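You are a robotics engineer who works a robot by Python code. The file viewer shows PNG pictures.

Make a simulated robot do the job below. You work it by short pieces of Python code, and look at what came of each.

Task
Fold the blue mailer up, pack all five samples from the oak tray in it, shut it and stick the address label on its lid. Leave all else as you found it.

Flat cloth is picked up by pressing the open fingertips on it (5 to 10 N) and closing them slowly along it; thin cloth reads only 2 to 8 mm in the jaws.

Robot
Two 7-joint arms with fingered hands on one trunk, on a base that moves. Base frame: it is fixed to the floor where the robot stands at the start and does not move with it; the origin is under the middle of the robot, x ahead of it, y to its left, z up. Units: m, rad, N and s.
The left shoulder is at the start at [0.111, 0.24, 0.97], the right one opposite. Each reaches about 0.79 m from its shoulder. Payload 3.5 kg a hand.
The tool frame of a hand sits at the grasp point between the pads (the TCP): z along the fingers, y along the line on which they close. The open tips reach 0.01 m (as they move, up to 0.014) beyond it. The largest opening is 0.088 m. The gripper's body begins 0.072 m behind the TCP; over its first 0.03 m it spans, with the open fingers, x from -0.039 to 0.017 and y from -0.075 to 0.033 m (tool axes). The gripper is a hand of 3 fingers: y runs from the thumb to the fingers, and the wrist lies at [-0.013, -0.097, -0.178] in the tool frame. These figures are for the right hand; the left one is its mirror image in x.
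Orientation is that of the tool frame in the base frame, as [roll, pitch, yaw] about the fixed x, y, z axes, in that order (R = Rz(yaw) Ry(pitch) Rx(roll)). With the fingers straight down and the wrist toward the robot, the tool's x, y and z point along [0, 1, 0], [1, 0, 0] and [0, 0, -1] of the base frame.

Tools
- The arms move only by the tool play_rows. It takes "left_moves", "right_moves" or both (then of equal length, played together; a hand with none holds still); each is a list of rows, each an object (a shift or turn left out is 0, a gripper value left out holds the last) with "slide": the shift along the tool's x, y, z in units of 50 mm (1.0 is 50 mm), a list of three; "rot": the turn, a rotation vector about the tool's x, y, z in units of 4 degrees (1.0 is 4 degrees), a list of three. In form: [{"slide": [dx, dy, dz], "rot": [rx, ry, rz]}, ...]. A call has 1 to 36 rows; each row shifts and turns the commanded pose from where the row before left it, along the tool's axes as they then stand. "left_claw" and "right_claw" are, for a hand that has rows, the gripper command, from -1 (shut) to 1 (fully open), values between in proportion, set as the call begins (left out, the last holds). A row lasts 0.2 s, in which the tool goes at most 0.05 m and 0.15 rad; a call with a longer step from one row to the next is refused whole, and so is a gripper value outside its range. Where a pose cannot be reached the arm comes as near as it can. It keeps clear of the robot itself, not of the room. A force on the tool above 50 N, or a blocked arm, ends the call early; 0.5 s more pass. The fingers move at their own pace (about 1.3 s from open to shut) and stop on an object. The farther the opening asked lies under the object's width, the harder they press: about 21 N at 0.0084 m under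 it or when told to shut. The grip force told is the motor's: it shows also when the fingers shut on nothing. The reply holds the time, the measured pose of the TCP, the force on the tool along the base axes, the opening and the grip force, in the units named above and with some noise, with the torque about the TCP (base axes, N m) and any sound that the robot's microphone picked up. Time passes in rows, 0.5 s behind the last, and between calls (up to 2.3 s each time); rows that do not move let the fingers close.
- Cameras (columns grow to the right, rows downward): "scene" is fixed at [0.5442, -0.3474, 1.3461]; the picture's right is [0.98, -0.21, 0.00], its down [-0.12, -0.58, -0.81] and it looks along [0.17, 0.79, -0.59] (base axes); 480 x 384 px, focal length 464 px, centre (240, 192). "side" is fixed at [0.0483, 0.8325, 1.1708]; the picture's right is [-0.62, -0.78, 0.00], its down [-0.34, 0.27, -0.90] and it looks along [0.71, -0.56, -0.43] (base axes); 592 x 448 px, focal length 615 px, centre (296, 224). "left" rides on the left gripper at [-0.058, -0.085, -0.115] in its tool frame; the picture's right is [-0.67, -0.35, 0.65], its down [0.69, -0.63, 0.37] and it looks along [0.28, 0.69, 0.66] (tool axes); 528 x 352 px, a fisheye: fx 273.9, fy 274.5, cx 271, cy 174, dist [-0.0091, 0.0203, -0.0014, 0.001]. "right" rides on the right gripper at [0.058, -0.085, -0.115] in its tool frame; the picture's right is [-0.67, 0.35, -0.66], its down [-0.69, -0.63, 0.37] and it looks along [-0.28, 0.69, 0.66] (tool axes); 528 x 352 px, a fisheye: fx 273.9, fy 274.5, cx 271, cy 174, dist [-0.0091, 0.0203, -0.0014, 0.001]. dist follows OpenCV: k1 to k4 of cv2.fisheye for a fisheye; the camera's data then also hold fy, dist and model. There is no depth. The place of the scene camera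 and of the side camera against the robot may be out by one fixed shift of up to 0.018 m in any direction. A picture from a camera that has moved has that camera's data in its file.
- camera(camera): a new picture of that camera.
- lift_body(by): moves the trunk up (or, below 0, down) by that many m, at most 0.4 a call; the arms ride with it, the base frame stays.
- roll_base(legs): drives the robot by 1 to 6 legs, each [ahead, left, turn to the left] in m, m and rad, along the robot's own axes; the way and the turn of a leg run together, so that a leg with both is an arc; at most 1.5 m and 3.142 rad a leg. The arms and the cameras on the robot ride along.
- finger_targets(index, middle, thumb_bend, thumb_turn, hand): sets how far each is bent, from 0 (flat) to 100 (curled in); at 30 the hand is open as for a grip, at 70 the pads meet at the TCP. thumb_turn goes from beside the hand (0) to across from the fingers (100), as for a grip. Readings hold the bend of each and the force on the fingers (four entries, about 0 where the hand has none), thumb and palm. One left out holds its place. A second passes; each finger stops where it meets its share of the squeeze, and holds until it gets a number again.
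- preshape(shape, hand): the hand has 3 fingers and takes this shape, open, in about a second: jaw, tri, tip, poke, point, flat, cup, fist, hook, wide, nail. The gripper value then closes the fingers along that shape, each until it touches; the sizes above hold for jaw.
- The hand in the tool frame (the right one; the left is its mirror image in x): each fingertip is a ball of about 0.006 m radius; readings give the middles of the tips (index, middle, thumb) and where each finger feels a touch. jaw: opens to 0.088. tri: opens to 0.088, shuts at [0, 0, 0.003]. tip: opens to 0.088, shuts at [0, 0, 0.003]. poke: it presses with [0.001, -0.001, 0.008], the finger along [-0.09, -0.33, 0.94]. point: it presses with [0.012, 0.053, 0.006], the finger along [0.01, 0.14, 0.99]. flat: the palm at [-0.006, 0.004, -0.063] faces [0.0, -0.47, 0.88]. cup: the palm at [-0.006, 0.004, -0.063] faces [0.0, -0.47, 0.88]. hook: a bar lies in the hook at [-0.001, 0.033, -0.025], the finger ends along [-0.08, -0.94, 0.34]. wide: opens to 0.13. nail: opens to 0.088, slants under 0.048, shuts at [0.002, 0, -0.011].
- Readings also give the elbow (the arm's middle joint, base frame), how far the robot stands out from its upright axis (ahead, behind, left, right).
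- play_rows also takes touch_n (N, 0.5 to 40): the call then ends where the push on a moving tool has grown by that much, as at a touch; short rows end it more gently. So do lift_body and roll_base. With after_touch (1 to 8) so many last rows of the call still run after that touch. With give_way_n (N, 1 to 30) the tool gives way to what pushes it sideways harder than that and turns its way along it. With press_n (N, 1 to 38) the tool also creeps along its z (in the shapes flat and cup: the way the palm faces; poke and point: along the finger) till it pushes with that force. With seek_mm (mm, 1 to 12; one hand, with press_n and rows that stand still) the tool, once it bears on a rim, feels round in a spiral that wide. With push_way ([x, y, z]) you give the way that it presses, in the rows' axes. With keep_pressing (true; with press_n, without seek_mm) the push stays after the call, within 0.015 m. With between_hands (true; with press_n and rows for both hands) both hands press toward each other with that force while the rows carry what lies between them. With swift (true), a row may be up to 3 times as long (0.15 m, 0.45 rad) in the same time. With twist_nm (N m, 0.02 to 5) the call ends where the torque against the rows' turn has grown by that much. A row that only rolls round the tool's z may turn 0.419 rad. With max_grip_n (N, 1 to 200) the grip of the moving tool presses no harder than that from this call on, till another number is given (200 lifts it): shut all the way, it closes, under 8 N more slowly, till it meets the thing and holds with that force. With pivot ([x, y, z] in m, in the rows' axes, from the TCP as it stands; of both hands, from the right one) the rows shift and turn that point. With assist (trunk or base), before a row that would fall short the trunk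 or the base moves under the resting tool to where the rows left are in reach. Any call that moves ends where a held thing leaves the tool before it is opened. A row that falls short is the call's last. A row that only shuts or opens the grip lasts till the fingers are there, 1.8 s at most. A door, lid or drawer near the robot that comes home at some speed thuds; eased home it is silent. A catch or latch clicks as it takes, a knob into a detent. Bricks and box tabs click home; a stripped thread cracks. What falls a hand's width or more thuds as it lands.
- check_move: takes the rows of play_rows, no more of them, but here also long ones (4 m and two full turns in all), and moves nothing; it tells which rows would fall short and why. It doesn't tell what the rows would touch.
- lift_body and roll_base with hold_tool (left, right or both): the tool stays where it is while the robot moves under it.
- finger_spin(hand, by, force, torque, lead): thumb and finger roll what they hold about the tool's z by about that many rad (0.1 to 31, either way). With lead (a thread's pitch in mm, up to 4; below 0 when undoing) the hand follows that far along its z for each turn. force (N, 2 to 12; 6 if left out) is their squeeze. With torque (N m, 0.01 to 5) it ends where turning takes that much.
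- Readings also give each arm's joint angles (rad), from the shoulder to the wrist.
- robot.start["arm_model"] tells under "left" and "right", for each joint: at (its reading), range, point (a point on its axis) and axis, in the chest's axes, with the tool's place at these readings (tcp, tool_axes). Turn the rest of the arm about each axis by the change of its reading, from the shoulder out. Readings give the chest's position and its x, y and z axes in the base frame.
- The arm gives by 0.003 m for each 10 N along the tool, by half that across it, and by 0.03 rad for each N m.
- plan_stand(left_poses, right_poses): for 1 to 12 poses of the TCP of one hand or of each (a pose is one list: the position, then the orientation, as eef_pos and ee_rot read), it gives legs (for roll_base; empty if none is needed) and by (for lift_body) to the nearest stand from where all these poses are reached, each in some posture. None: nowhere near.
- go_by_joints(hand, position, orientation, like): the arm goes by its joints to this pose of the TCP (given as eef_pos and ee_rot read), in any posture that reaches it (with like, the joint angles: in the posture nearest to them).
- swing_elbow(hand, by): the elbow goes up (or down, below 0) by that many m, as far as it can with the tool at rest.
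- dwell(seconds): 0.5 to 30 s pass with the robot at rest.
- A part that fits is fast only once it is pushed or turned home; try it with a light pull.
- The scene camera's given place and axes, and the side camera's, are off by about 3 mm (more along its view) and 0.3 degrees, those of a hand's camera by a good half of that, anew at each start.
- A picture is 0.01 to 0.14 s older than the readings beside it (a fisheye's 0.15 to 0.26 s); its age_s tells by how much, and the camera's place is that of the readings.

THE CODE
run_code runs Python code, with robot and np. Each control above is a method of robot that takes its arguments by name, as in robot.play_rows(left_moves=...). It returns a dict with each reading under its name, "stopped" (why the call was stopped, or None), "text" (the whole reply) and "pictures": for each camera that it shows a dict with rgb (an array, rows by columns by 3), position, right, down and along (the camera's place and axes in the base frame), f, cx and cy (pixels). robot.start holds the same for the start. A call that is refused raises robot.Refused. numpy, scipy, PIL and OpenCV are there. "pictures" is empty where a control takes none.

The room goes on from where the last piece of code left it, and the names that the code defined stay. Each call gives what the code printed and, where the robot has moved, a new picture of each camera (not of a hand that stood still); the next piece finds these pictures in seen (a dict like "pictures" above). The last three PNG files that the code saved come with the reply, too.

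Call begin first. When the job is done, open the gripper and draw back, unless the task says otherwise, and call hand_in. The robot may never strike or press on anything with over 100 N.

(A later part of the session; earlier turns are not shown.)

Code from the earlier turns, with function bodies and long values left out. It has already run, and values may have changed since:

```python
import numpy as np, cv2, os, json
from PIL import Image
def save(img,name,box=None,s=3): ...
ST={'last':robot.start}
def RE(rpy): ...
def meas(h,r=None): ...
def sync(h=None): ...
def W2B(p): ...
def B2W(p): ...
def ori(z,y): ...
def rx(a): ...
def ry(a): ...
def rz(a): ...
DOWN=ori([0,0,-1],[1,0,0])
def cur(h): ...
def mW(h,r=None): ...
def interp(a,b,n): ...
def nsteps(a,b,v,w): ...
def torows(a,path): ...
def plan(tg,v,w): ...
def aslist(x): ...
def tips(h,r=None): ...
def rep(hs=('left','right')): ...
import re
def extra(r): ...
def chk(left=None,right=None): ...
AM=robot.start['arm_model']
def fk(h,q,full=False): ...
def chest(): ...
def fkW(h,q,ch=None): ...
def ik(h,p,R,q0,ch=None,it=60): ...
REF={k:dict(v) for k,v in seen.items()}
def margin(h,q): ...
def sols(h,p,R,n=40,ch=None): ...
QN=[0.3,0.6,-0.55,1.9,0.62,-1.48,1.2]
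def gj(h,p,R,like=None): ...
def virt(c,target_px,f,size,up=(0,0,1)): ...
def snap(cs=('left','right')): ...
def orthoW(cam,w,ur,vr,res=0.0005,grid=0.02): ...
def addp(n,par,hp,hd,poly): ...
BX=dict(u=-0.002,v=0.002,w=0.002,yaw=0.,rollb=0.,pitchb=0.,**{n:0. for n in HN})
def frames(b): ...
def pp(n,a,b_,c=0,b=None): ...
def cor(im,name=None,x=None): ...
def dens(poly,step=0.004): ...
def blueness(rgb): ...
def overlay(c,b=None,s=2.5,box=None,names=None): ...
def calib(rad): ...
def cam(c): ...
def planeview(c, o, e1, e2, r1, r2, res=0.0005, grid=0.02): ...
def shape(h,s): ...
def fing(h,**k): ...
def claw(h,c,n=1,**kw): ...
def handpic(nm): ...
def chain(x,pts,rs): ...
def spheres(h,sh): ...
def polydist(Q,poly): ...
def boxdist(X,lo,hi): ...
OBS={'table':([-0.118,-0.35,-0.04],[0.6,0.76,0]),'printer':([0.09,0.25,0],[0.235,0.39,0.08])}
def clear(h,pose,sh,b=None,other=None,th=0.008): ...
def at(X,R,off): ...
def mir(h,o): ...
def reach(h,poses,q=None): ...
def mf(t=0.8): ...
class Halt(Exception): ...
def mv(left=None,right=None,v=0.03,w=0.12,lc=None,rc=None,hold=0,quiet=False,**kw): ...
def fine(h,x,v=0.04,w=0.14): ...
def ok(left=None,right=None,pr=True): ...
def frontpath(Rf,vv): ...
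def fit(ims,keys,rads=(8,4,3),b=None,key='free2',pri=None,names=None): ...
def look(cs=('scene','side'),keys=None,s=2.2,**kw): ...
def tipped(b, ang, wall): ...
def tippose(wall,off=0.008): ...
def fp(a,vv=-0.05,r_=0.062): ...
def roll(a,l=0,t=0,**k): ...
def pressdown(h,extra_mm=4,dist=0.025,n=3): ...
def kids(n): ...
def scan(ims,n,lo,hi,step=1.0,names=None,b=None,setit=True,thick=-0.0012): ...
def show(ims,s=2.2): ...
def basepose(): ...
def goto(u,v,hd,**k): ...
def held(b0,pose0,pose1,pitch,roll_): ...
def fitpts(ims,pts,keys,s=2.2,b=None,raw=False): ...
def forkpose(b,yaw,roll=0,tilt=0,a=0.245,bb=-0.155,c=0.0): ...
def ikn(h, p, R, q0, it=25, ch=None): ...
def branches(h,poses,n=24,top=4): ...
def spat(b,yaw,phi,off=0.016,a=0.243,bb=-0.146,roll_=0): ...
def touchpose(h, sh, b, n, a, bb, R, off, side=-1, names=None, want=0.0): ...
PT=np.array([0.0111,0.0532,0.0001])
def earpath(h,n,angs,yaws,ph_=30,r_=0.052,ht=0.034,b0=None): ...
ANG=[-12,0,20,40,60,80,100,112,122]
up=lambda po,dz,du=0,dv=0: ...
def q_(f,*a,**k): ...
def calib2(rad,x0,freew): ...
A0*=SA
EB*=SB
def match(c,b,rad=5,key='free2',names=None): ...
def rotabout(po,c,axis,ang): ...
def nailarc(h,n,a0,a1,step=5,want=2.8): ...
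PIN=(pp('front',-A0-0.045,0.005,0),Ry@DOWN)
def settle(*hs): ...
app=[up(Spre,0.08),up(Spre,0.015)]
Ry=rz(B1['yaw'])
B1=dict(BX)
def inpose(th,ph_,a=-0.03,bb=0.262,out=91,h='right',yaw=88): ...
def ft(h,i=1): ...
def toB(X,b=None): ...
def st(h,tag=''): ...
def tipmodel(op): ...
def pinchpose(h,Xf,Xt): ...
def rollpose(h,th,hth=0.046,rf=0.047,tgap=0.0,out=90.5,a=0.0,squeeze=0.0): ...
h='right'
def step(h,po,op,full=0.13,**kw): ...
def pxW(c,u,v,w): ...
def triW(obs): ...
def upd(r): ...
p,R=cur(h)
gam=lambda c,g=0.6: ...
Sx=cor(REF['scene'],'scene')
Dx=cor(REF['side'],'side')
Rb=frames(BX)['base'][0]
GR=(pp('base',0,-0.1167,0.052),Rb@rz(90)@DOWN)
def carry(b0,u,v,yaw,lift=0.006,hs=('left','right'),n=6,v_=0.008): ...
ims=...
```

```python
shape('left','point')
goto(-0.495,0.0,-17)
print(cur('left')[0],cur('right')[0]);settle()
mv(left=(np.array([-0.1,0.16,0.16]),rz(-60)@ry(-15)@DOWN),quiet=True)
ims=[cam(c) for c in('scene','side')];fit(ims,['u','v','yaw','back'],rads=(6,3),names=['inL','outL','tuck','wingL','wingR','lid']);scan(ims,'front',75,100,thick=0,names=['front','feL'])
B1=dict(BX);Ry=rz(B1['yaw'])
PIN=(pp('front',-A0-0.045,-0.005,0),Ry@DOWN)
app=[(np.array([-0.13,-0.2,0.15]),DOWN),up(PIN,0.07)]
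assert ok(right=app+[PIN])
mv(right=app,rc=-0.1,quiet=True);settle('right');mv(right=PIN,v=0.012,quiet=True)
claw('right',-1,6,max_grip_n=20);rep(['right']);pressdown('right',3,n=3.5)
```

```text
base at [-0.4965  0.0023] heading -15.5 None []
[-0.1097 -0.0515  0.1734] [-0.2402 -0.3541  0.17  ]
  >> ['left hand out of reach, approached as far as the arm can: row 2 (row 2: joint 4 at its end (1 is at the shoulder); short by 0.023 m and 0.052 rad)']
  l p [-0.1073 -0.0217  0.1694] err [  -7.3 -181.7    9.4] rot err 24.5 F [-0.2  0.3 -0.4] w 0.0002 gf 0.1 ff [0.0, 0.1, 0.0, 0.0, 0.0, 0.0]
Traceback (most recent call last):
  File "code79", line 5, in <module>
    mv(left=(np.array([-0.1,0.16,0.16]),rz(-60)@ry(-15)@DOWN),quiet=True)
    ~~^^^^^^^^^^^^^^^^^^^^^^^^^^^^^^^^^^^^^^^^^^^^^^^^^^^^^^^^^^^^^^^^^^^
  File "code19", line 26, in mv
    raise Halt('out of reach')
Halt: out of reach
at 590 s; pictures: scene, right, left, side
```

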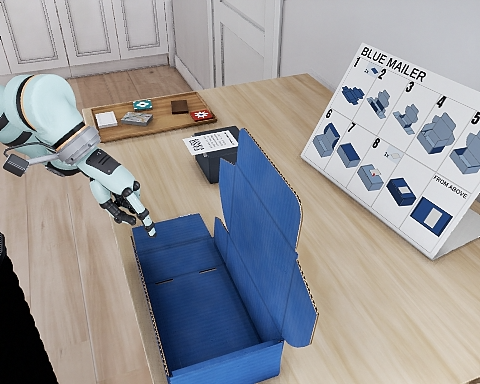

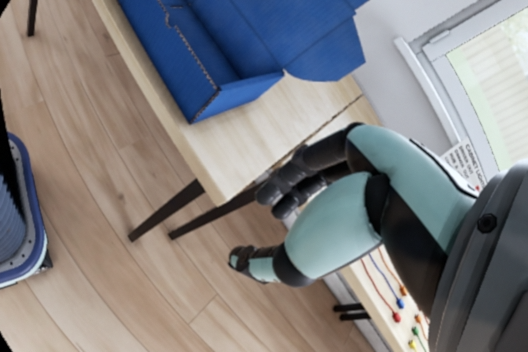

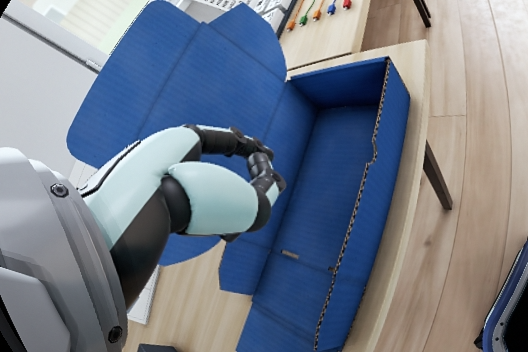

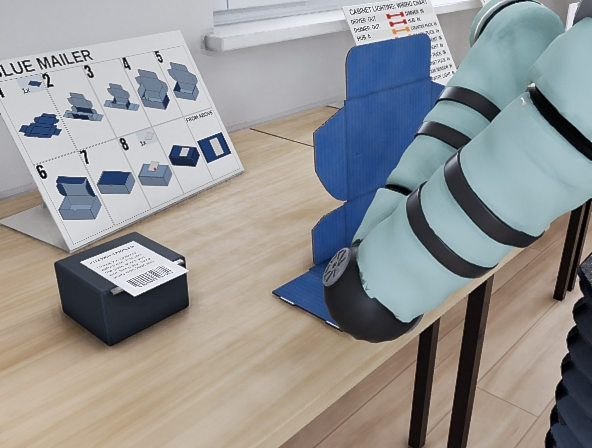

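```python
def go(left=None,right=None,**k):
    if not ok(left=left,right=right): raise Halt('not in reach; nothing moved')
    k.setdefault('quiet',True);return mv(left=left,right=right,**k)
p,R=cur('left')
go(left=[(np.array([-0.07,0.0,0.14]),rz(-55)@DOWN),(np.array([-0.05,0.14,0.1]),rz(-70)@ry(-20)@DOWN)],v=0.02)
ims=[cam(c) for c in('scene','side')];fit(ims,['u','v','yaw','back'],rads=(6,3),names=['inL','outL','tuck','wingL','wingR','lid']);scan(ims,'front',75,100,thick=0,names=['front','feL'])
B1=dict(BX);Ry=rz(B1['yaw'])
PIN=(pp('front',-A0-0.045,-0.005,0),Ry@DOWN)
app=[(np.array([-0.15,-0.27,0.13]),DOWN),up(PIN,0.07)]
go(right=app,rc=-0.1);settle('right');mv(right=PIN,v=0.012,quiet=True)
claw('right',-1,6,max_grip_n=20);rep(['right']);pressdown('right',3,n=3.5)
```

```text
{'u': -0.0201, 'v': -0.1155, 'yaw': -1.6, 'back': 86.1} med res 0.36 {'tuck': 145, 'lid': 8, 'outL': 3, 'inL': 81, 'wingR': 92, 'wingL': 34}
front best 91.0 per view [('scene', 91.0, 2309, 180), ('side', 89.0, 2138, 326)]
['right hand would fall short: row 6, 7, 8, 9, 10, 11 (row 6: joint 1, 2 at its end (1 is at the shoulder); short by 0.026 m and 0.0 rad; another posture of the arm reaches the last pose; with assist the robot looks for a place from which the rows are in reach)']
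Traceback (most recent call last):
  File "code80", line 11, in <module>
    go(right=app,rc=-0.1);settle('right');mv(right=PIN,v=0.012,quiet=True)
    ~~^^^^^^^^^^^^^^^^^^^
  File "code80", line 3, in go
    if not ok(left=left,right=right): raise Halt('not in reach; nothing moved')
                                      ^^^^^^^^^^^^^^^^^^^^^^^^^^^^^^^^^^^^^^^^^
Halt: not in reach; nothing moved
at 593 s; pictures: scene, left, side
```

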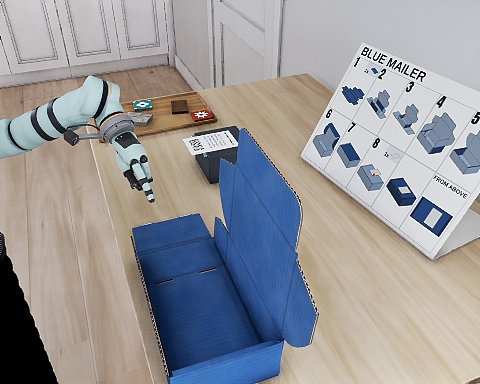

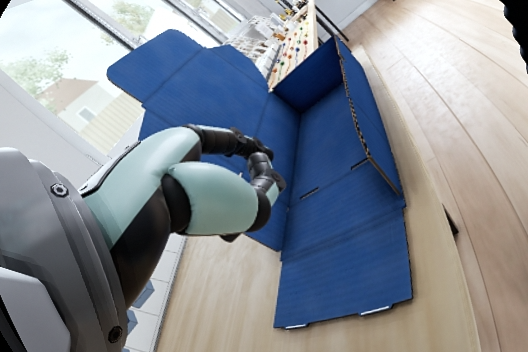

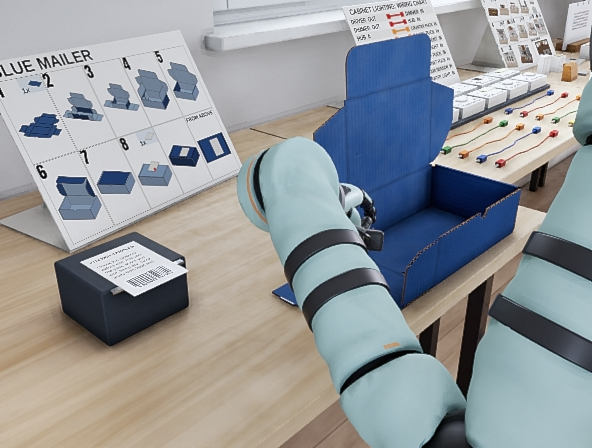

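```python
import inspect
print(ST['last']['text'])
print('PIN',PIN,'B1',B1)
print(cur('left'),cur('right'),basepose())
ims=look()
print(QN, OBS)
```

```text
t: 593.1
left_eef_pos: [0.5154, 0.3684, 0.8213]
left_ee_rot: [2.791, 0.007, 0.508]
left_ft_force: [0.3, 0.1, -0.1]
left_wrist_torque: [0.0, 0.02, 0.03]
left_grip_width: 0.0002
left_gripper_force: 0.1
left_shape: point
left_bend: [29.0, 100.0, 98.0, 87.0]
left_finger forces: [0.0, 0.0, 0.0, 0.0, 0.0, 0.1]
left_fingertips: [[-0.0123, 0.0532, 0.0001], [0.0078, -0.0062, -0.0479], [-0.0155, 0.0262, -0.0223]]
left_joint angles: [-0.021, 0.562, 0.25, 2.192, 1.785, -1.506, -0.302]
left_elbow: [0.1873, 0.5636, 0.852]
right_eef_pos: [0.4085, -0.1472, 0.8907]
right_ee_rot: [3.141, 0.002, 1.993]
right_ft_force: [0.3, 0.2, -0.3]
right_wrist_torque: [-0.06, 0.05, 0.01]
right_grip_width: 0.0303
right_gripper_force: 0.0
right_shape: jaw
right_bend: [56.0, 56.0, 57.0, 100.0]
right_finger forces: [0.0, 0.0, 0.0, 0.0, 0.0, 0.1]
right_fingertips: [[0.0051, 0.0208, 0.0029], [-0.0104, 0.0206, 0.0027], [0.0003, -0.0219, 0.0032]]
right_joint angles: [-0.878, 1.855, 0.73, 2.515, 1.185, -0.682, 0.908]
right_elbow: [0.1314, -0.3755, 1.1903]
left joints allow a turn about the tool's z of: [4.014, -1.222]
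trunk travel left (down, up): [-0.19, 0.264]
robot x, y, heading: [0.0993, 0.162, -0.113]
stands out: [0.415, 0.259, 0.474, 0.603]
chest position: [0.1286, 0.1593, 1.1112]
chest axes: [[0.976, -0.1146, -0.1849], [0.1167, 0.9932, 0.0002], [0.1837, -0.0218, 0.9827]]
PIN (array([-0.0969, -0.1184,  0.047 ]), array([[ 0.0275,  0.9996,  0.    ],
       [ 0.9996, -0.0275,  0.    ],
       [ 0.    ,  0.    , -1.    ]])) B1 {'u': -0.0200798339522951, 'v': -0.11553519141844046, 'w': 0.002, 'yaw': -1.5753979294269433, 'rollb': 0.0, 'pitchb': 0, 'front': 91.0, 'back': 86.06148576308158, 'lid': -0.9681473469267506, 'tuck': 0.0, 'feL': 0.0, 'beL': 0.0, 'wingL': 2.5996765273136058, 'outL': 0.0, 'spL': 0.0, 'inL': 0.0, 'feR': 90, 'beR': 90, 'wingR': 1.0592562317261258, 'outR': 90, 'spR': 90, 'inR': 90}
(array([-0.05,  0.14,  0.1 ]), array([[ 0.9397,  0.3214,  0.117 ],
       [ 0.342 , -0.883 , -0.3214],
       [ 0.    ,  0.342 , -0.9397]])) (array([-0.2397, -0.3536,  0.1705]), array([[-0.262 ,  0.9651, -0.0003],
       [ 0.9651,  0.262 , -0.0011],
       [-0.001 , -0.0006, -1.    ]])) (array([-0.4965,  0.0022]), np.float64(-15.474423084978302))
[0.3, 0.6, -0.55, 1.9, 0.62, -1.48, 1.2] {'table': ([-0.118, -0.35, -0.04], [0.6, 0.76, 0]), 'printer': ([0.112, 0.252, 0], [0.23, 0.377, 0.077]), 'label': ([0.078, 0.275, 0.07], [0.2, 0.357, 0.08])}
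at 593 s; pictures: a.png, b.png
```

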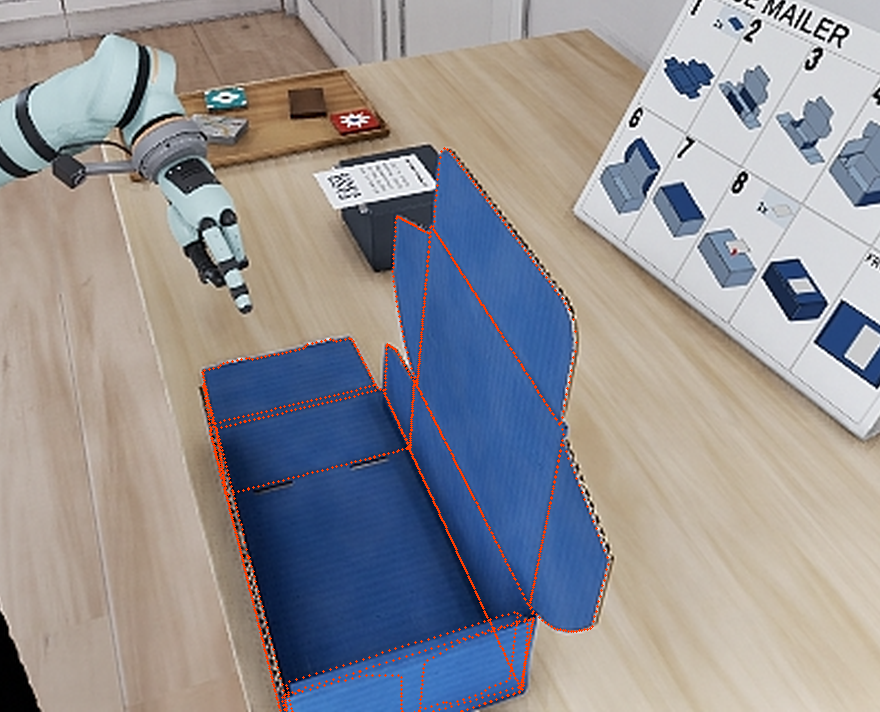

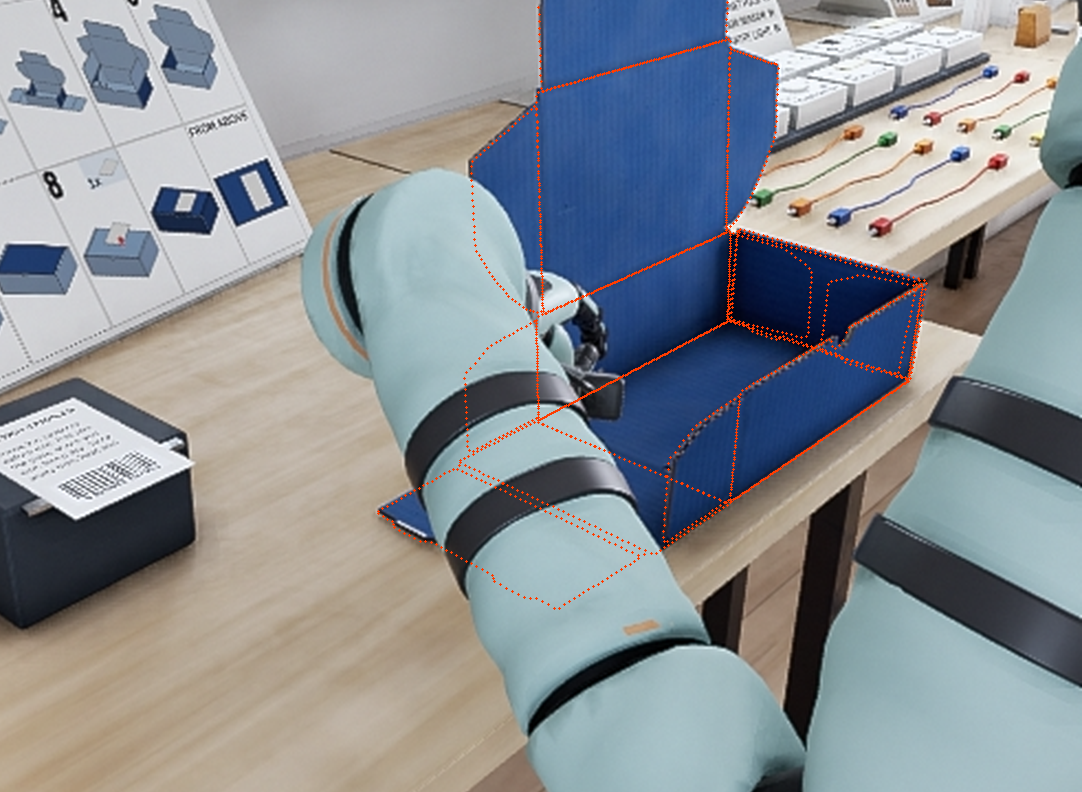

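```python
print(AM['right']['range'])
tilt=rotabout(PIN,pp('base',A0,0),Ry@[0,1,0],13)
o=branches('right',[up(PIN,0.10),PIN,tilt])
print('from current'); reach('right',[cur('right'),up(PIN,0.12),up(PIN,0.07),PIN])
print('cur pose sols'); o2=branches('right',[cur('right'),up(PIN,0.12),PIN])
```

```text
[[-1.15192, 2.96706], [-0.40143, 2.56563], [-2.56563, 2.56563], [0.03491, 2.51327], [-2.86234, 2.86234], [-2.86234, 2.86234], [-3.00197, 3.00197]]
  score 0.30 [ 1.6   0.71 -1.5   2.21  1.27 -1.74  2.25] -> [ 1.39  0.62 -1.39  1.94  1.34 -1.66  1.94] err 0.0000 elbow w 0.28 minq6 1.66
  score 0.25 [ 0.5  -0.18 -0.49  2.17  0.67 -2.44  1.18] -> [ 0.6  -0.03 -0.5   1.91  0.92 -2.41  1.36] err 0.0000 elbow w 0.10 minq6 1.96
  score 0.14 [ 0.47 -0.24 -0.46  2.17  1.91  2.4   2.41] -> [ 0.49 -0.26 -0.35  1.9   2.01  2.34  2.44] err 0.0000 elbow w 0.10 minq6 1.80
  score -0.26 [ 1.08  0.52 -0.99  2.2   2.83  2.23 -2.69] -> [ 0.9   0.36 -0.85  1.93  2.83  2.2  -2.95] err 0.0029 elbow w 0.18 minq6 1.91
from current
    [-0.91  1.87  0.76  2.48  1.19 -0.67  0.91] e 0.0096 elbow [-0.55 -0.53  0.47]
    [-1.12  2.54  1.36  2.25  1.27 -1.39  2.3 ] e 0.2203 elbow [-0.36 -0.48  0.51]
    [-1.12  2.54  1.23  2.26  1.09 -1.37  2.44] e 0.2603 elbow [-0.36 -0.48  0.5 ]
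    [-1.12  2.54  1.07  2.25  0.86 -1.39  2.67] e 0.3301 elbow [-0.36 -0.48  0.5 ]
cur pose sols
at 593 s; pictures: none, as the robot has not moved
```

```python
def jpath(h,q1,n=10):
    q0=np.array(ST['last'][h+'_joint angles'])
    for t in np.linspace(0,1,n+1):
        p,R,pts=fkW(h,q0+(np.array(q1)-q0)*t)[:3];print('   %.1f'%t,'tcp',np.round(p,2),'elbow',np.round(pts[3],2),'wrist',np.round(pts[5],2))
WP=(np.array([-0.14,-0.17,0.19]),PIN[1])
for q in ([1.6,0.71,-1.5,2.21,1.27,-1.74,2.25],QN):
    q1,e=ik('right',WP[0],WP[1],q);print(np.round(q1,2),e);jpath('right',q1)
```

```text
[ 1.64  0.96 -1.45  2.47  1.37 -1.75  2.25] 7.811809136724465e-07
   0.0 tcp [-0.24 -0.35  0.17] elbow [-0.55 -0.53  0.47] wrist [-0.33 -0.39  0.35]
   0.1 tcp [-0.24 -0.37  0.17] elbow [-0.57 -0.53  0.45] wrist [-0.34 -0.4   0.35]
   0.2 tcp [-0.23 -0.38  0.17] elbow [-0.57 -0.54  0.42] wrist [-0.33 -0.4   0.34]
   0.3 tcp [-0.22 -0.36  0.17] elbow [-0.56 -0.54  0.38] wrist [-0.32 -0.4   0.34]
   0.4 tcp [-0.2  -0.34  0.16] elbow [-0.54 -0.55  0.35] wrist [-0.3  -0.38  0.33]
   0.5 tcp [-0.18 -0.31  0.16] elbow [-0.5  -0.55  0.33] wrist [-0.28 -0.36  0.33]
   0.6 tcp [-0.17 -0.27  0.17] elbow [-0.45 -0.54  0.32] wrist [-0.26 -0.33  0.33]
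   0.7 tcp [-0.16 -0.23  0.17] elbow [-0.4  -0.53  0.32] wrist [-0.25 -0.29  0.34]
   0.8 tcp [-0.15 -0.2   0.18] elbow [-0.35 -0.52  0.34] wrist [-0.24 -0.25  0.35]
   0.9 tcp [-0.15 -0.18  0.18] elbow [-0.3  -0.49  0.38] wrist [-0.23 -0.21  0.36]
   1.0 tcp [-0.14 -0.17  0.19] elbow [-0.26 -0.46  0.42] wrist [-0.24 -0.18  0.37]
[ 0.84  0.46 -0.64  2.44  1.7  -2.83  2.21] 0.0002470741126611931
   0.0 tcp [-0.24 -0.35  0.17] elbow [-0.55 -0.53  0.47] wrist [-0.33 -0.39  0.35]
   0.1 tcp [-0.25 -0.39  0.17] elbow [-0.58 -0.53  0.44] wrist [-0.34 -0.41  0.35]
   0.2 tcp [-0.26 -0.42  0.16] elbow [-0.6  -0.53  0.4 ] wrist [-0.35 -0.42  0.34]
   0.3 tcp [-0.26 -0.42  0.15] elbow [-0.61 -0.53  0.36] wrist [-0.34 -0.42  0.33]
   0.4 tcp [-0.26 -0.41  0.13] elbow [-0.6  -0.52  0.31] wrist [-0.33 -0.41  0.32]
   0.5 tcp [-0.25 -0.39  0.12] elbow [-0.57 -0.51  0.26] wrist [-0.32 -0.39  0.31]
   0.6 tcp [-0.23 -0.35  0.11] elbow [-0.53 -0.5   0.22] wrist [-0.29 -0.37  0.31]
   0.7 tcp [-0.21 -0.31  0.12] elbow [-0.48 -0.48  0.19] wrist [-0.27 -0.33  0.31]
   0.8 tcp [-0.19 -0.27  0.13] elbow [-0.42 -0.46  0.17] wrist [-0.25 -0.29  0.32]
   0.9 tcp [-0.16 -0.22  0.16] elbow [-0.37 -0.42  0.17] wrist [-0.24 -0.24  0.34]
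   1.0 tcp [-0.14 -0.17  0.19] elbow [-0.31 -0.39  0.18] wrist [-0.24 -0.18  0.37]
at 593 s; pictures: none, as the robot has not moved
```

```python
gj('right',np.array([-0.105,-0.125,0.15]),PIN[1],like=[1.6,0.71,-1.5,2.21,1.27,-1.74,2.25])
settle()
go(right=[up(PIN,0.07)],v=0.02)
print(clear('right',PIN,-0.3))
ims=look(('scene','side','right'))
```

```text
[] q [1.602, 0.742, -1.503, 2.276, 1.276, -1.754, 2.285] want [ 1.6   0.73 -1.5   2.26  1.28 -1.75  2.27] e 0.0001
  r p [-0.1045 -0.1257  0.1511] err [ 0.5 -0.7  1.1] rot err 0.4 F [-0.2 -1.4 -0.3] w 0.0303 gf 0.1 ff [0.0, 0.0, 0.0, 0.0, 0.0, 0.0]
{}
at 599 s; pictures: scene, right, side, a.png, b.png, c.png
```

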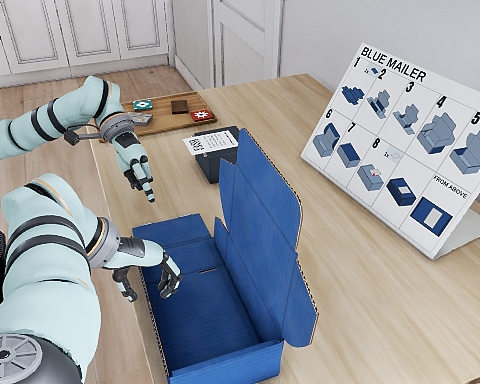

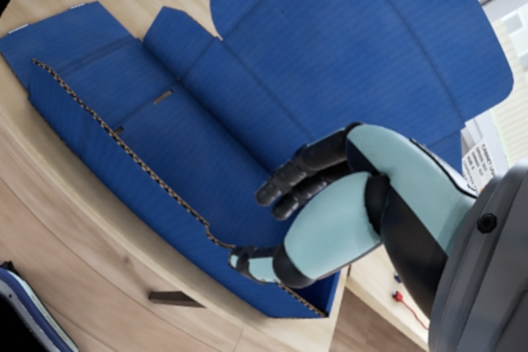

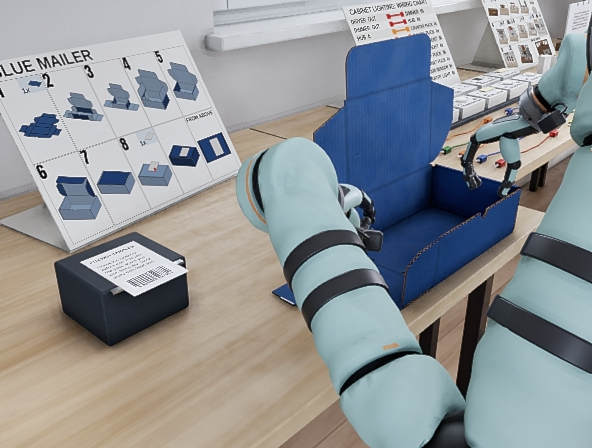

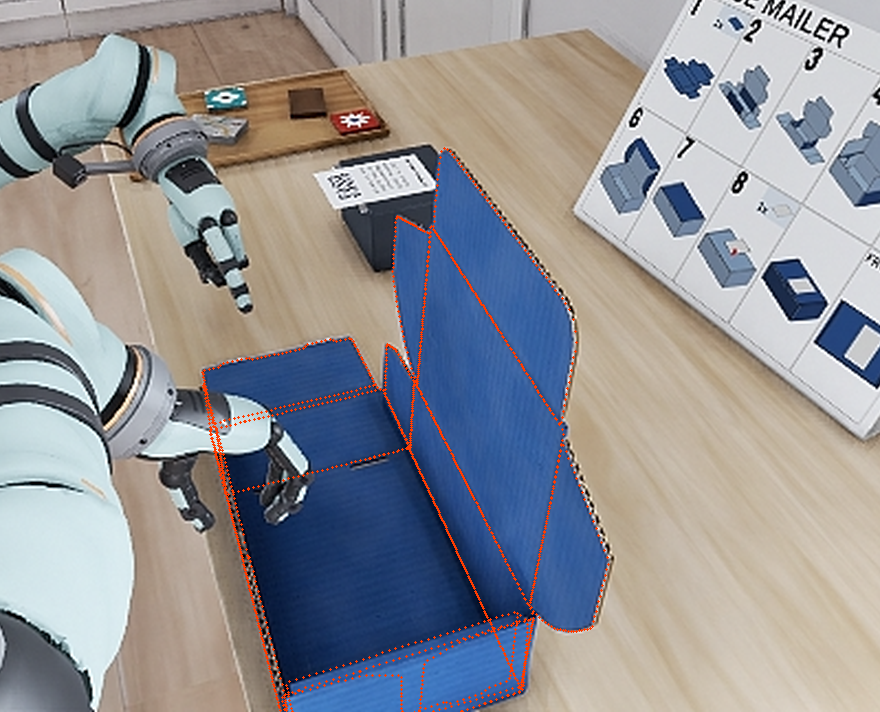

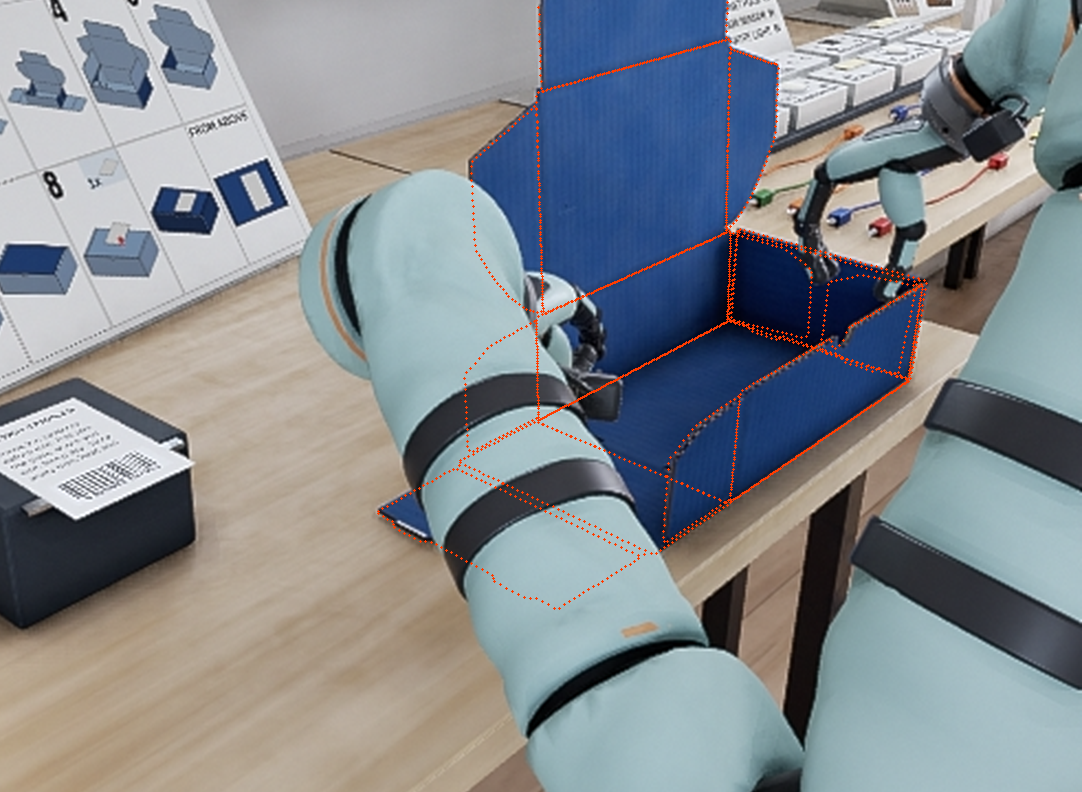

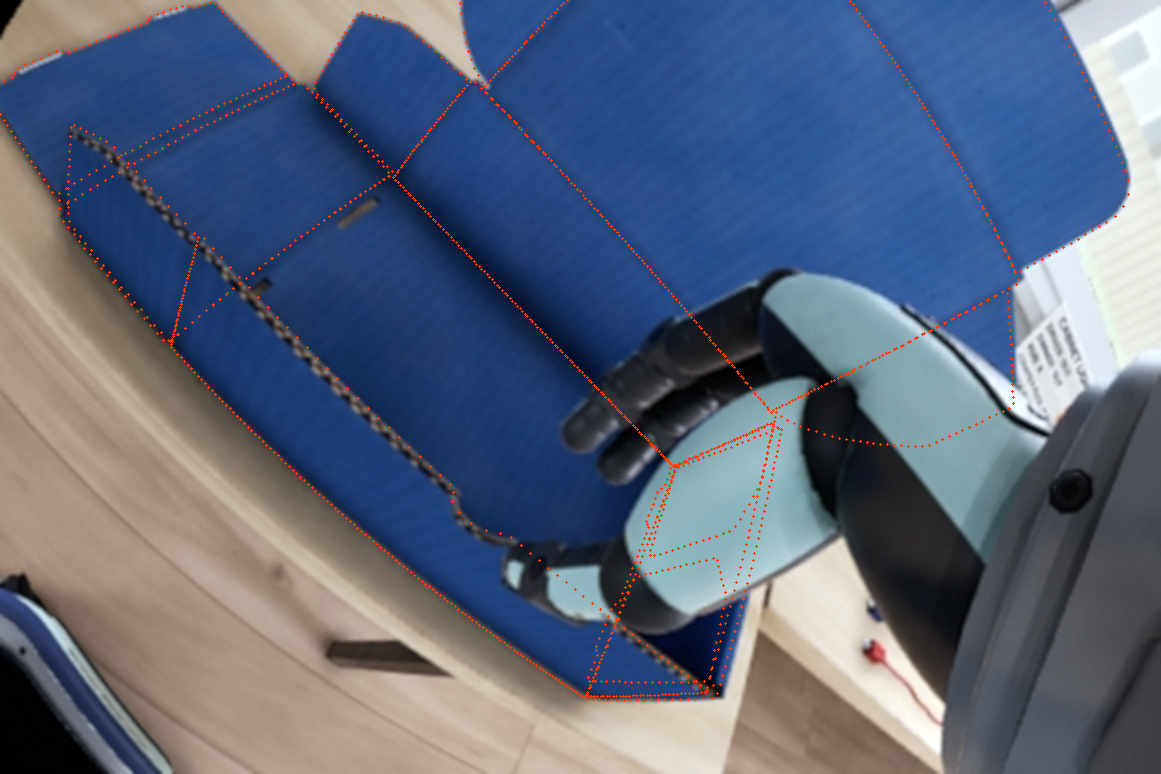

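```python
go(right=[PIN],v=0.012)
claw('right',-1,6,max_grip_n=20);rep(['right'])
pressdown('right',3,n=3.5)
print(ANG)
EF=earpath('left','feL',ANG,[75,75,75,76,78,80,84,87,90])
EBk=earpath('left','beL',ANG,[100,100,100,100,98,95,92,90,88])
print([clear('left',p,'point',other=(cur('right'),-1)).get('other') for p in EF+EBk])
print('front');reach('left',[cur('left')]+EF)
print('back');reach('left',[cur('left')]+EBk)
```

```text
r p [-0.0981 -0.1179  0.0455] err [-1.2  0.5 -1.5] rot err 0.2 F [ 0.2 -0.1  0.1] w 0.0 gf 19.9 ff [14.0, 5.7, 0.0, 0.1, 19.9, 0.1]
  >> ["stopped in row 2 (right hand): the force on the tool changed by as much as was asked; the commanded pose now lies on the row's line, as far along as the tool got"]
press right [-0.0981 -0.1181  0.0448] [-2.49 -0.04  6.68] [13.5, 6.2, 0.1, 0.0, 21.9, 0.0]
[-12, 0, 20, 40, 60, 80, 100, 112, 122]
feL -12 [-0.1109  0.1018  0.0098] {'feL': ('index', -0.1)}
feL 0 [-0.1002  0.1043  0.0096] {'feL': ('index', -0.0)}
feL 20 [-0.0819  0.1034  0.0093] {'feL': ('index', 0.0)}
feL 40 [-0.0643  0.0963  0.009 ] {'feL': ('index', 0.1)}
feL 60 [-0.0492  0.0839  0.0088] {'feL': ('index', 0.2)}
feL 80 [-0.0392  0.0675  0.0086] {'feL': ('index', 0.2)}
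feL 100 [-0.0337  0.0489  0.0086] {'feL': ('index', 0.2)}
feL 112 [-0.0329  0.0376  0.0086] {'feL': ('index', 0.2)}
feL 122 [-0.0336  0.0284  0.0086] {'feL': ('index', 0.2)}
beL -12 [0.1059 0.0913 0.0079] {'beL': ('index', 0.3), 'printer': ('wrist', -14.5), 'label': ('wrist', -12.5)}
beL 0 [0.0925 0.0951 0.0089] {'beL': ('index', 0.1), 'printer': ('wrist', -14.1), 'label': ('wrist', -13.1)}
beL 20 [0.0743 0.0952 0.0101] {'beL': ('index', 0.2), 'printer': ('wrist', -12.8), 'label': ('wrist', -12.0)}
beL 40 [0.0571 0.0891 0.0113] {'beL': ('index', 0.2), 'printer': ('wrist', -9.8), 'label': ('wrist', -8.4)}
beL 60 [0.0416 0.0781 0.0122] {'beL': ('index', 0.2), 'printer': ('wrist', 0.3), 'label': ('wrist', -2.6)}
beL 80 [0.0301 0.0632 0.0128] {'beL': ('index', 0.2)}
beL 100 [0.0244 0.046  0.013 ] {'beL': ('index', 0.2)}
beL 112 [0.0239 0.0355 0.0129] {'beL': ('index', 0.2)}
beL 122 [0.0249 0.0272 0.0127] {'beL': ('index', 0.1)}
[None, None, None, None, None, None, None, None, None, None, None, None, None, None, None, None, None, None]
front
    [-0.01  0.56  0.25  2.17  1.78 -1.51 -0.3 ] e 0.0001 elbow [-0.34  0.38  0.13]
    [-0.17  0.27  0.17  2.01  1.84 -1.47 -0.85] e 0.0000 elbow [-0.42  0.32  0.11]
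    [-0.14  0.28  0.18  1.98  1.85 -1.47 -0.85] e 0.0000 elbow [-0.41  0.32  0.11]
    [-0.08  0.3   0.18  1.93  1.85 -1.47 -0.84] e 0.0000 elbow [-0.39  0.32  0.1 ]
    [-0.02  0.31  0.17  1.87  1.85 -1.48 -0.83] e 0.0000 elbow [-0.37  0.32  0.1 ]
    [ 0.05  0.32  0.14  1.81  1.86 -1.49 -0.83] e 0.0000 elbow [-0.35  0.31  0.1 ]
    [ 0.11  0.32  0.11  1.77  1.85 -1.5  -0.83] e 0.0000 elbow [-0.33  0.31  0.1 ]
    [ 0.18  0.32  0.07  1.71  1.87 -1.53 -0.83] e 0.0000 elbow [-0.31  0.3   0.1 ]
    [ 0.22  0.33  0.05  1.67  1.89 -1.56 -0.84] e 0.0000 elbow [-0.3   0.29  0.1 ]
    [ 0.25  0.33  0.02  1.64  1.92 -1.59 -0.84] e 0.0000 elbow [-0.29  0.29  0.1 ]
back
    [-0.01  0.56  0.25  2.17  1.78 -1.51 -0.3 ] e 0.0001 elbow [-0.34  0.38  0.13]
    [ 0.87  0.52 -0.    0.56  2.27 -1.96 -1.21] e 0.0001 elbow [-0.12  0.26  0.21]
    [ 0.78  0.53  0.    0.73  2.28 -1.95 -1.14] e 0.0001 elbow [-0.14  0.27  0.19]
    [ 0.68  0.53  0.    0.9   2.29 -1.93 -1.08] e 0.0001 elbow [-0.16  0.29  0.17]
    [ 0.61  0.52  0.    1.04  2.27 -1.89 -1.03] e 0.0000 elbow [-0.18  0.3   0.16]
    [ 0.53  0.5   0.01  1.18  2.22 -1.81 -0.99] e 0.0000 elbow [-0.2   0.3   0.15]
    [ 0.47  0.47  0.01  1.3   2.14 -1.72 -0.95] e 0.0000 elbow [-0.22  0.3   0.14]
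    [ 0.43  0.43  0.01  1.38  2.06 -1.63 -0.92] e 0.0000 elbow [-0.23  0.3   0.13]
    [ 0.42  0.41  0.01  1.41  2.   -1.58 -0.91] e 0.0000 elbow [-0.23  0.29  0.12]
    [ 0.41  0.38  0.01  1.43  1.95 -1.54 -0.9 ] e 0.0000 elbow [-0.24  0.29  0.12]
at 605 s; pictures: scene, right, side
```

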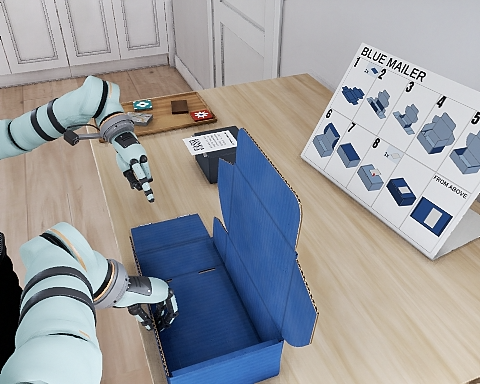

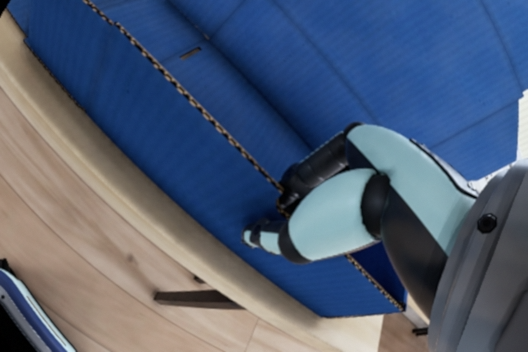

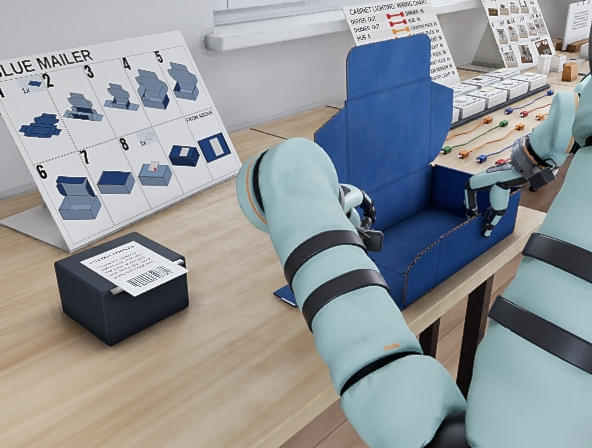

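```python
import io,contextlib
def armclear(h,po,q=None):
    q,e=ik(h,np.array(po[0],float),po[1],q if q is not None else ST['last'][h+'_joint angles'])
    pts=fkW(h,q)[2];X=np.array([pts[3]+(pts[5]-pts[3])*t for t in np.linspace(0,1,25)])
    return {n:round(float((boxdist(X,lo,hi)-0.055).min())*1000) for n,(lo,hi) in OBS.items()},round(e,4),q
res=[]
for ph in (12,16,20,24):
  for yw in (80,88,95,102):
    worst={}
    for a in (-10,0,20,40):
        b=dict(BX,beL=a);R=rz(BX['yaw']-yw)@ry(-ph)@DOWN
        po=touchpose('left','point',b,'beL',A0+0.032,EB+0.055,R,mir('left',PT),want=0.5)
        cl=clear('left',po,'point',b,th=0.06)
        for k,v in cl.items():
            if k in('wingL','printer','label','lid','back') : worst[k]=min(worst.get(k,(99,'')),(v[1],v[0]))
        ac=armclear('left',po)[0];worst['arm']=min(worst.get('arm',999),ac['printer'],ac['label'])
    print(ph,yw,worst)
```

```text
12 80 {'back': (49.0, 'index'), 'wingL': (43.5, 'middle'), 'printer': (48.0, 'wrist'), 'label': (51.6, 'wrist'), 'arm': 45}
12 88 {'back': (49.0, 'index'), 'wingL': (39.8, 'middle'), 'printer': (45.9, 'wrist'), 'label': (52.2, 'wrist'), 'arm': 45}
12 95 {'back': (49.0, 'index'), 'wingL': (36.6, 'middle'), 'printer': (46.9, 'wrist'), 'label': (47.9, 'cam'), 'arm': 45}
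12 102 {'back': (48.7, 'index'), 'wingL': (33.3, 'palm'), 'printer': (41.5, 'cam'), 'label': (42.3, 'cam'), 'arm': 47}
16 80 {'back': (49.0, 'index'), 'wingL': (48.1, 'middle'), 'printer': (34.7, 'wrist'), 'label': (36.3, 'wrist'), 'arm': 31}
16 88 {'back': (49.0, 'index'), 'wingL': (44.5, 'middle'), 'printer': (31.8, 'wrist'), 'label': (36.9, 'wrist'), 'arm': 30}
16 95 {'back': (48.8, 'index'), 'wingL': (41.2, 'middle'), 'printer': (32.9, 'wrist'), 'label': (36.5, 'cam'), 'arm': 31}
16 102 {'back': (48.7, 'index'), 'wingL': (37.8, 'middle'), 'printer': (30.3, 'cam'), 'label': (30.2, 'cam'), 'arm': 32}
20 80 {'back': (49.0, 'index'), 'wingL': (52.8, 'middle'), 'printer': (21.8, 'wrist'), 'label': (20.9, 'wrist'), 'arm': 16}
20 88 {'back': (49.0, 'index'), 'wingL': (49.1, 'middle'), 'printer': (17.6, 'wrist'), 'label': (21.3, 'wrist'), 'arm': 16}
20 95 {'back': (48.8, 'index'), 'wingL': (45.8, 'middle'), 'printer': (18.7, 'wrist'), 'label': (22.7, 'wrist'), 'arm': 16}
20 102 {'back': (48.7, 'index'), 'wingL': (42.4, 'middle'), 'printer': (20.6, 'cam'), 'label': (19.4, 'cam'), 'arm': 17}
24 80 {'back': (49.0, 'index'), 'wingL': (55.8, 'index'), 'printer': (9.3, 'wrist'), 'label': (5.3, 'wrist'), 'arm': 0}
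24 88 {'back': (49.0, 'index'), 'wingL': (53.7, 'middle'), 'printer': (3.3, 'wrist'), 'label': (5.6, 'wrist'), 'arm': 1}
24 95 {'back': (48.8, 'index'), 'wingL': (50.4, 'middle'), 'printer': (4.3, 'wrist'), 'label': (6.8, 'wrist'), 'arm': 2}
24 102 {'back': (48.7, 'index'), 'wingL': (47.0, 'middle'), 'printer': (6.0, 'wrist'), 'label': (9.1, 'wrist'), 'arm': 2}
at 605 s; pictures: none, as the robot has not moved
```

```python
settle('left')
print([clear('left',p,'point') for p in interp(cur('left'),up(EF[0],0.07,-0.005),5)])
go(left=[up(EF[0],0.07,-0.005),up(EF[0],0,-0.005)],v=0.02)
st('left','start')
for po,a in zip(EF,ANG):
    go(left=po,v=0.005,w=0.05)
    if a in(20,60,100,122): print(a,mf(0.5))
ims=look(('scene','side','right'))
```

```text
[{}, {}, {}, {}, {}]
start tips(box) [[-102.0, 168.0, 35.0], [-102.0, 246.0, 47.0], [-114.0, 200.0, 41.0]] F [-0.49  0.08 -0.22] ff [0.0, 0.0, 0.0, 0.0, 0.0, 0.0] bend [29.0, 100.0, 98.0, 87.0]
20 {'left': array([-1.49,  0.13, -0.17]), 'right': array([0.64, 0.83, 5.67])}
60 {'left': array([-0.68,  0.99,  0.16]), 'right': array([0.31, 0.69, 5.82])}
100 {'left': array([-0.54,  0.83, -0.01]), 'right': array([0.12, 0.51, 5.35])}
122 {'left': array([0.76, 0.31, 0.22]), 'right': array([-0.29, -0.15,  6.07])}
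at 619 s; pictures: scene, left, side, a.png, b.png, c.png
```

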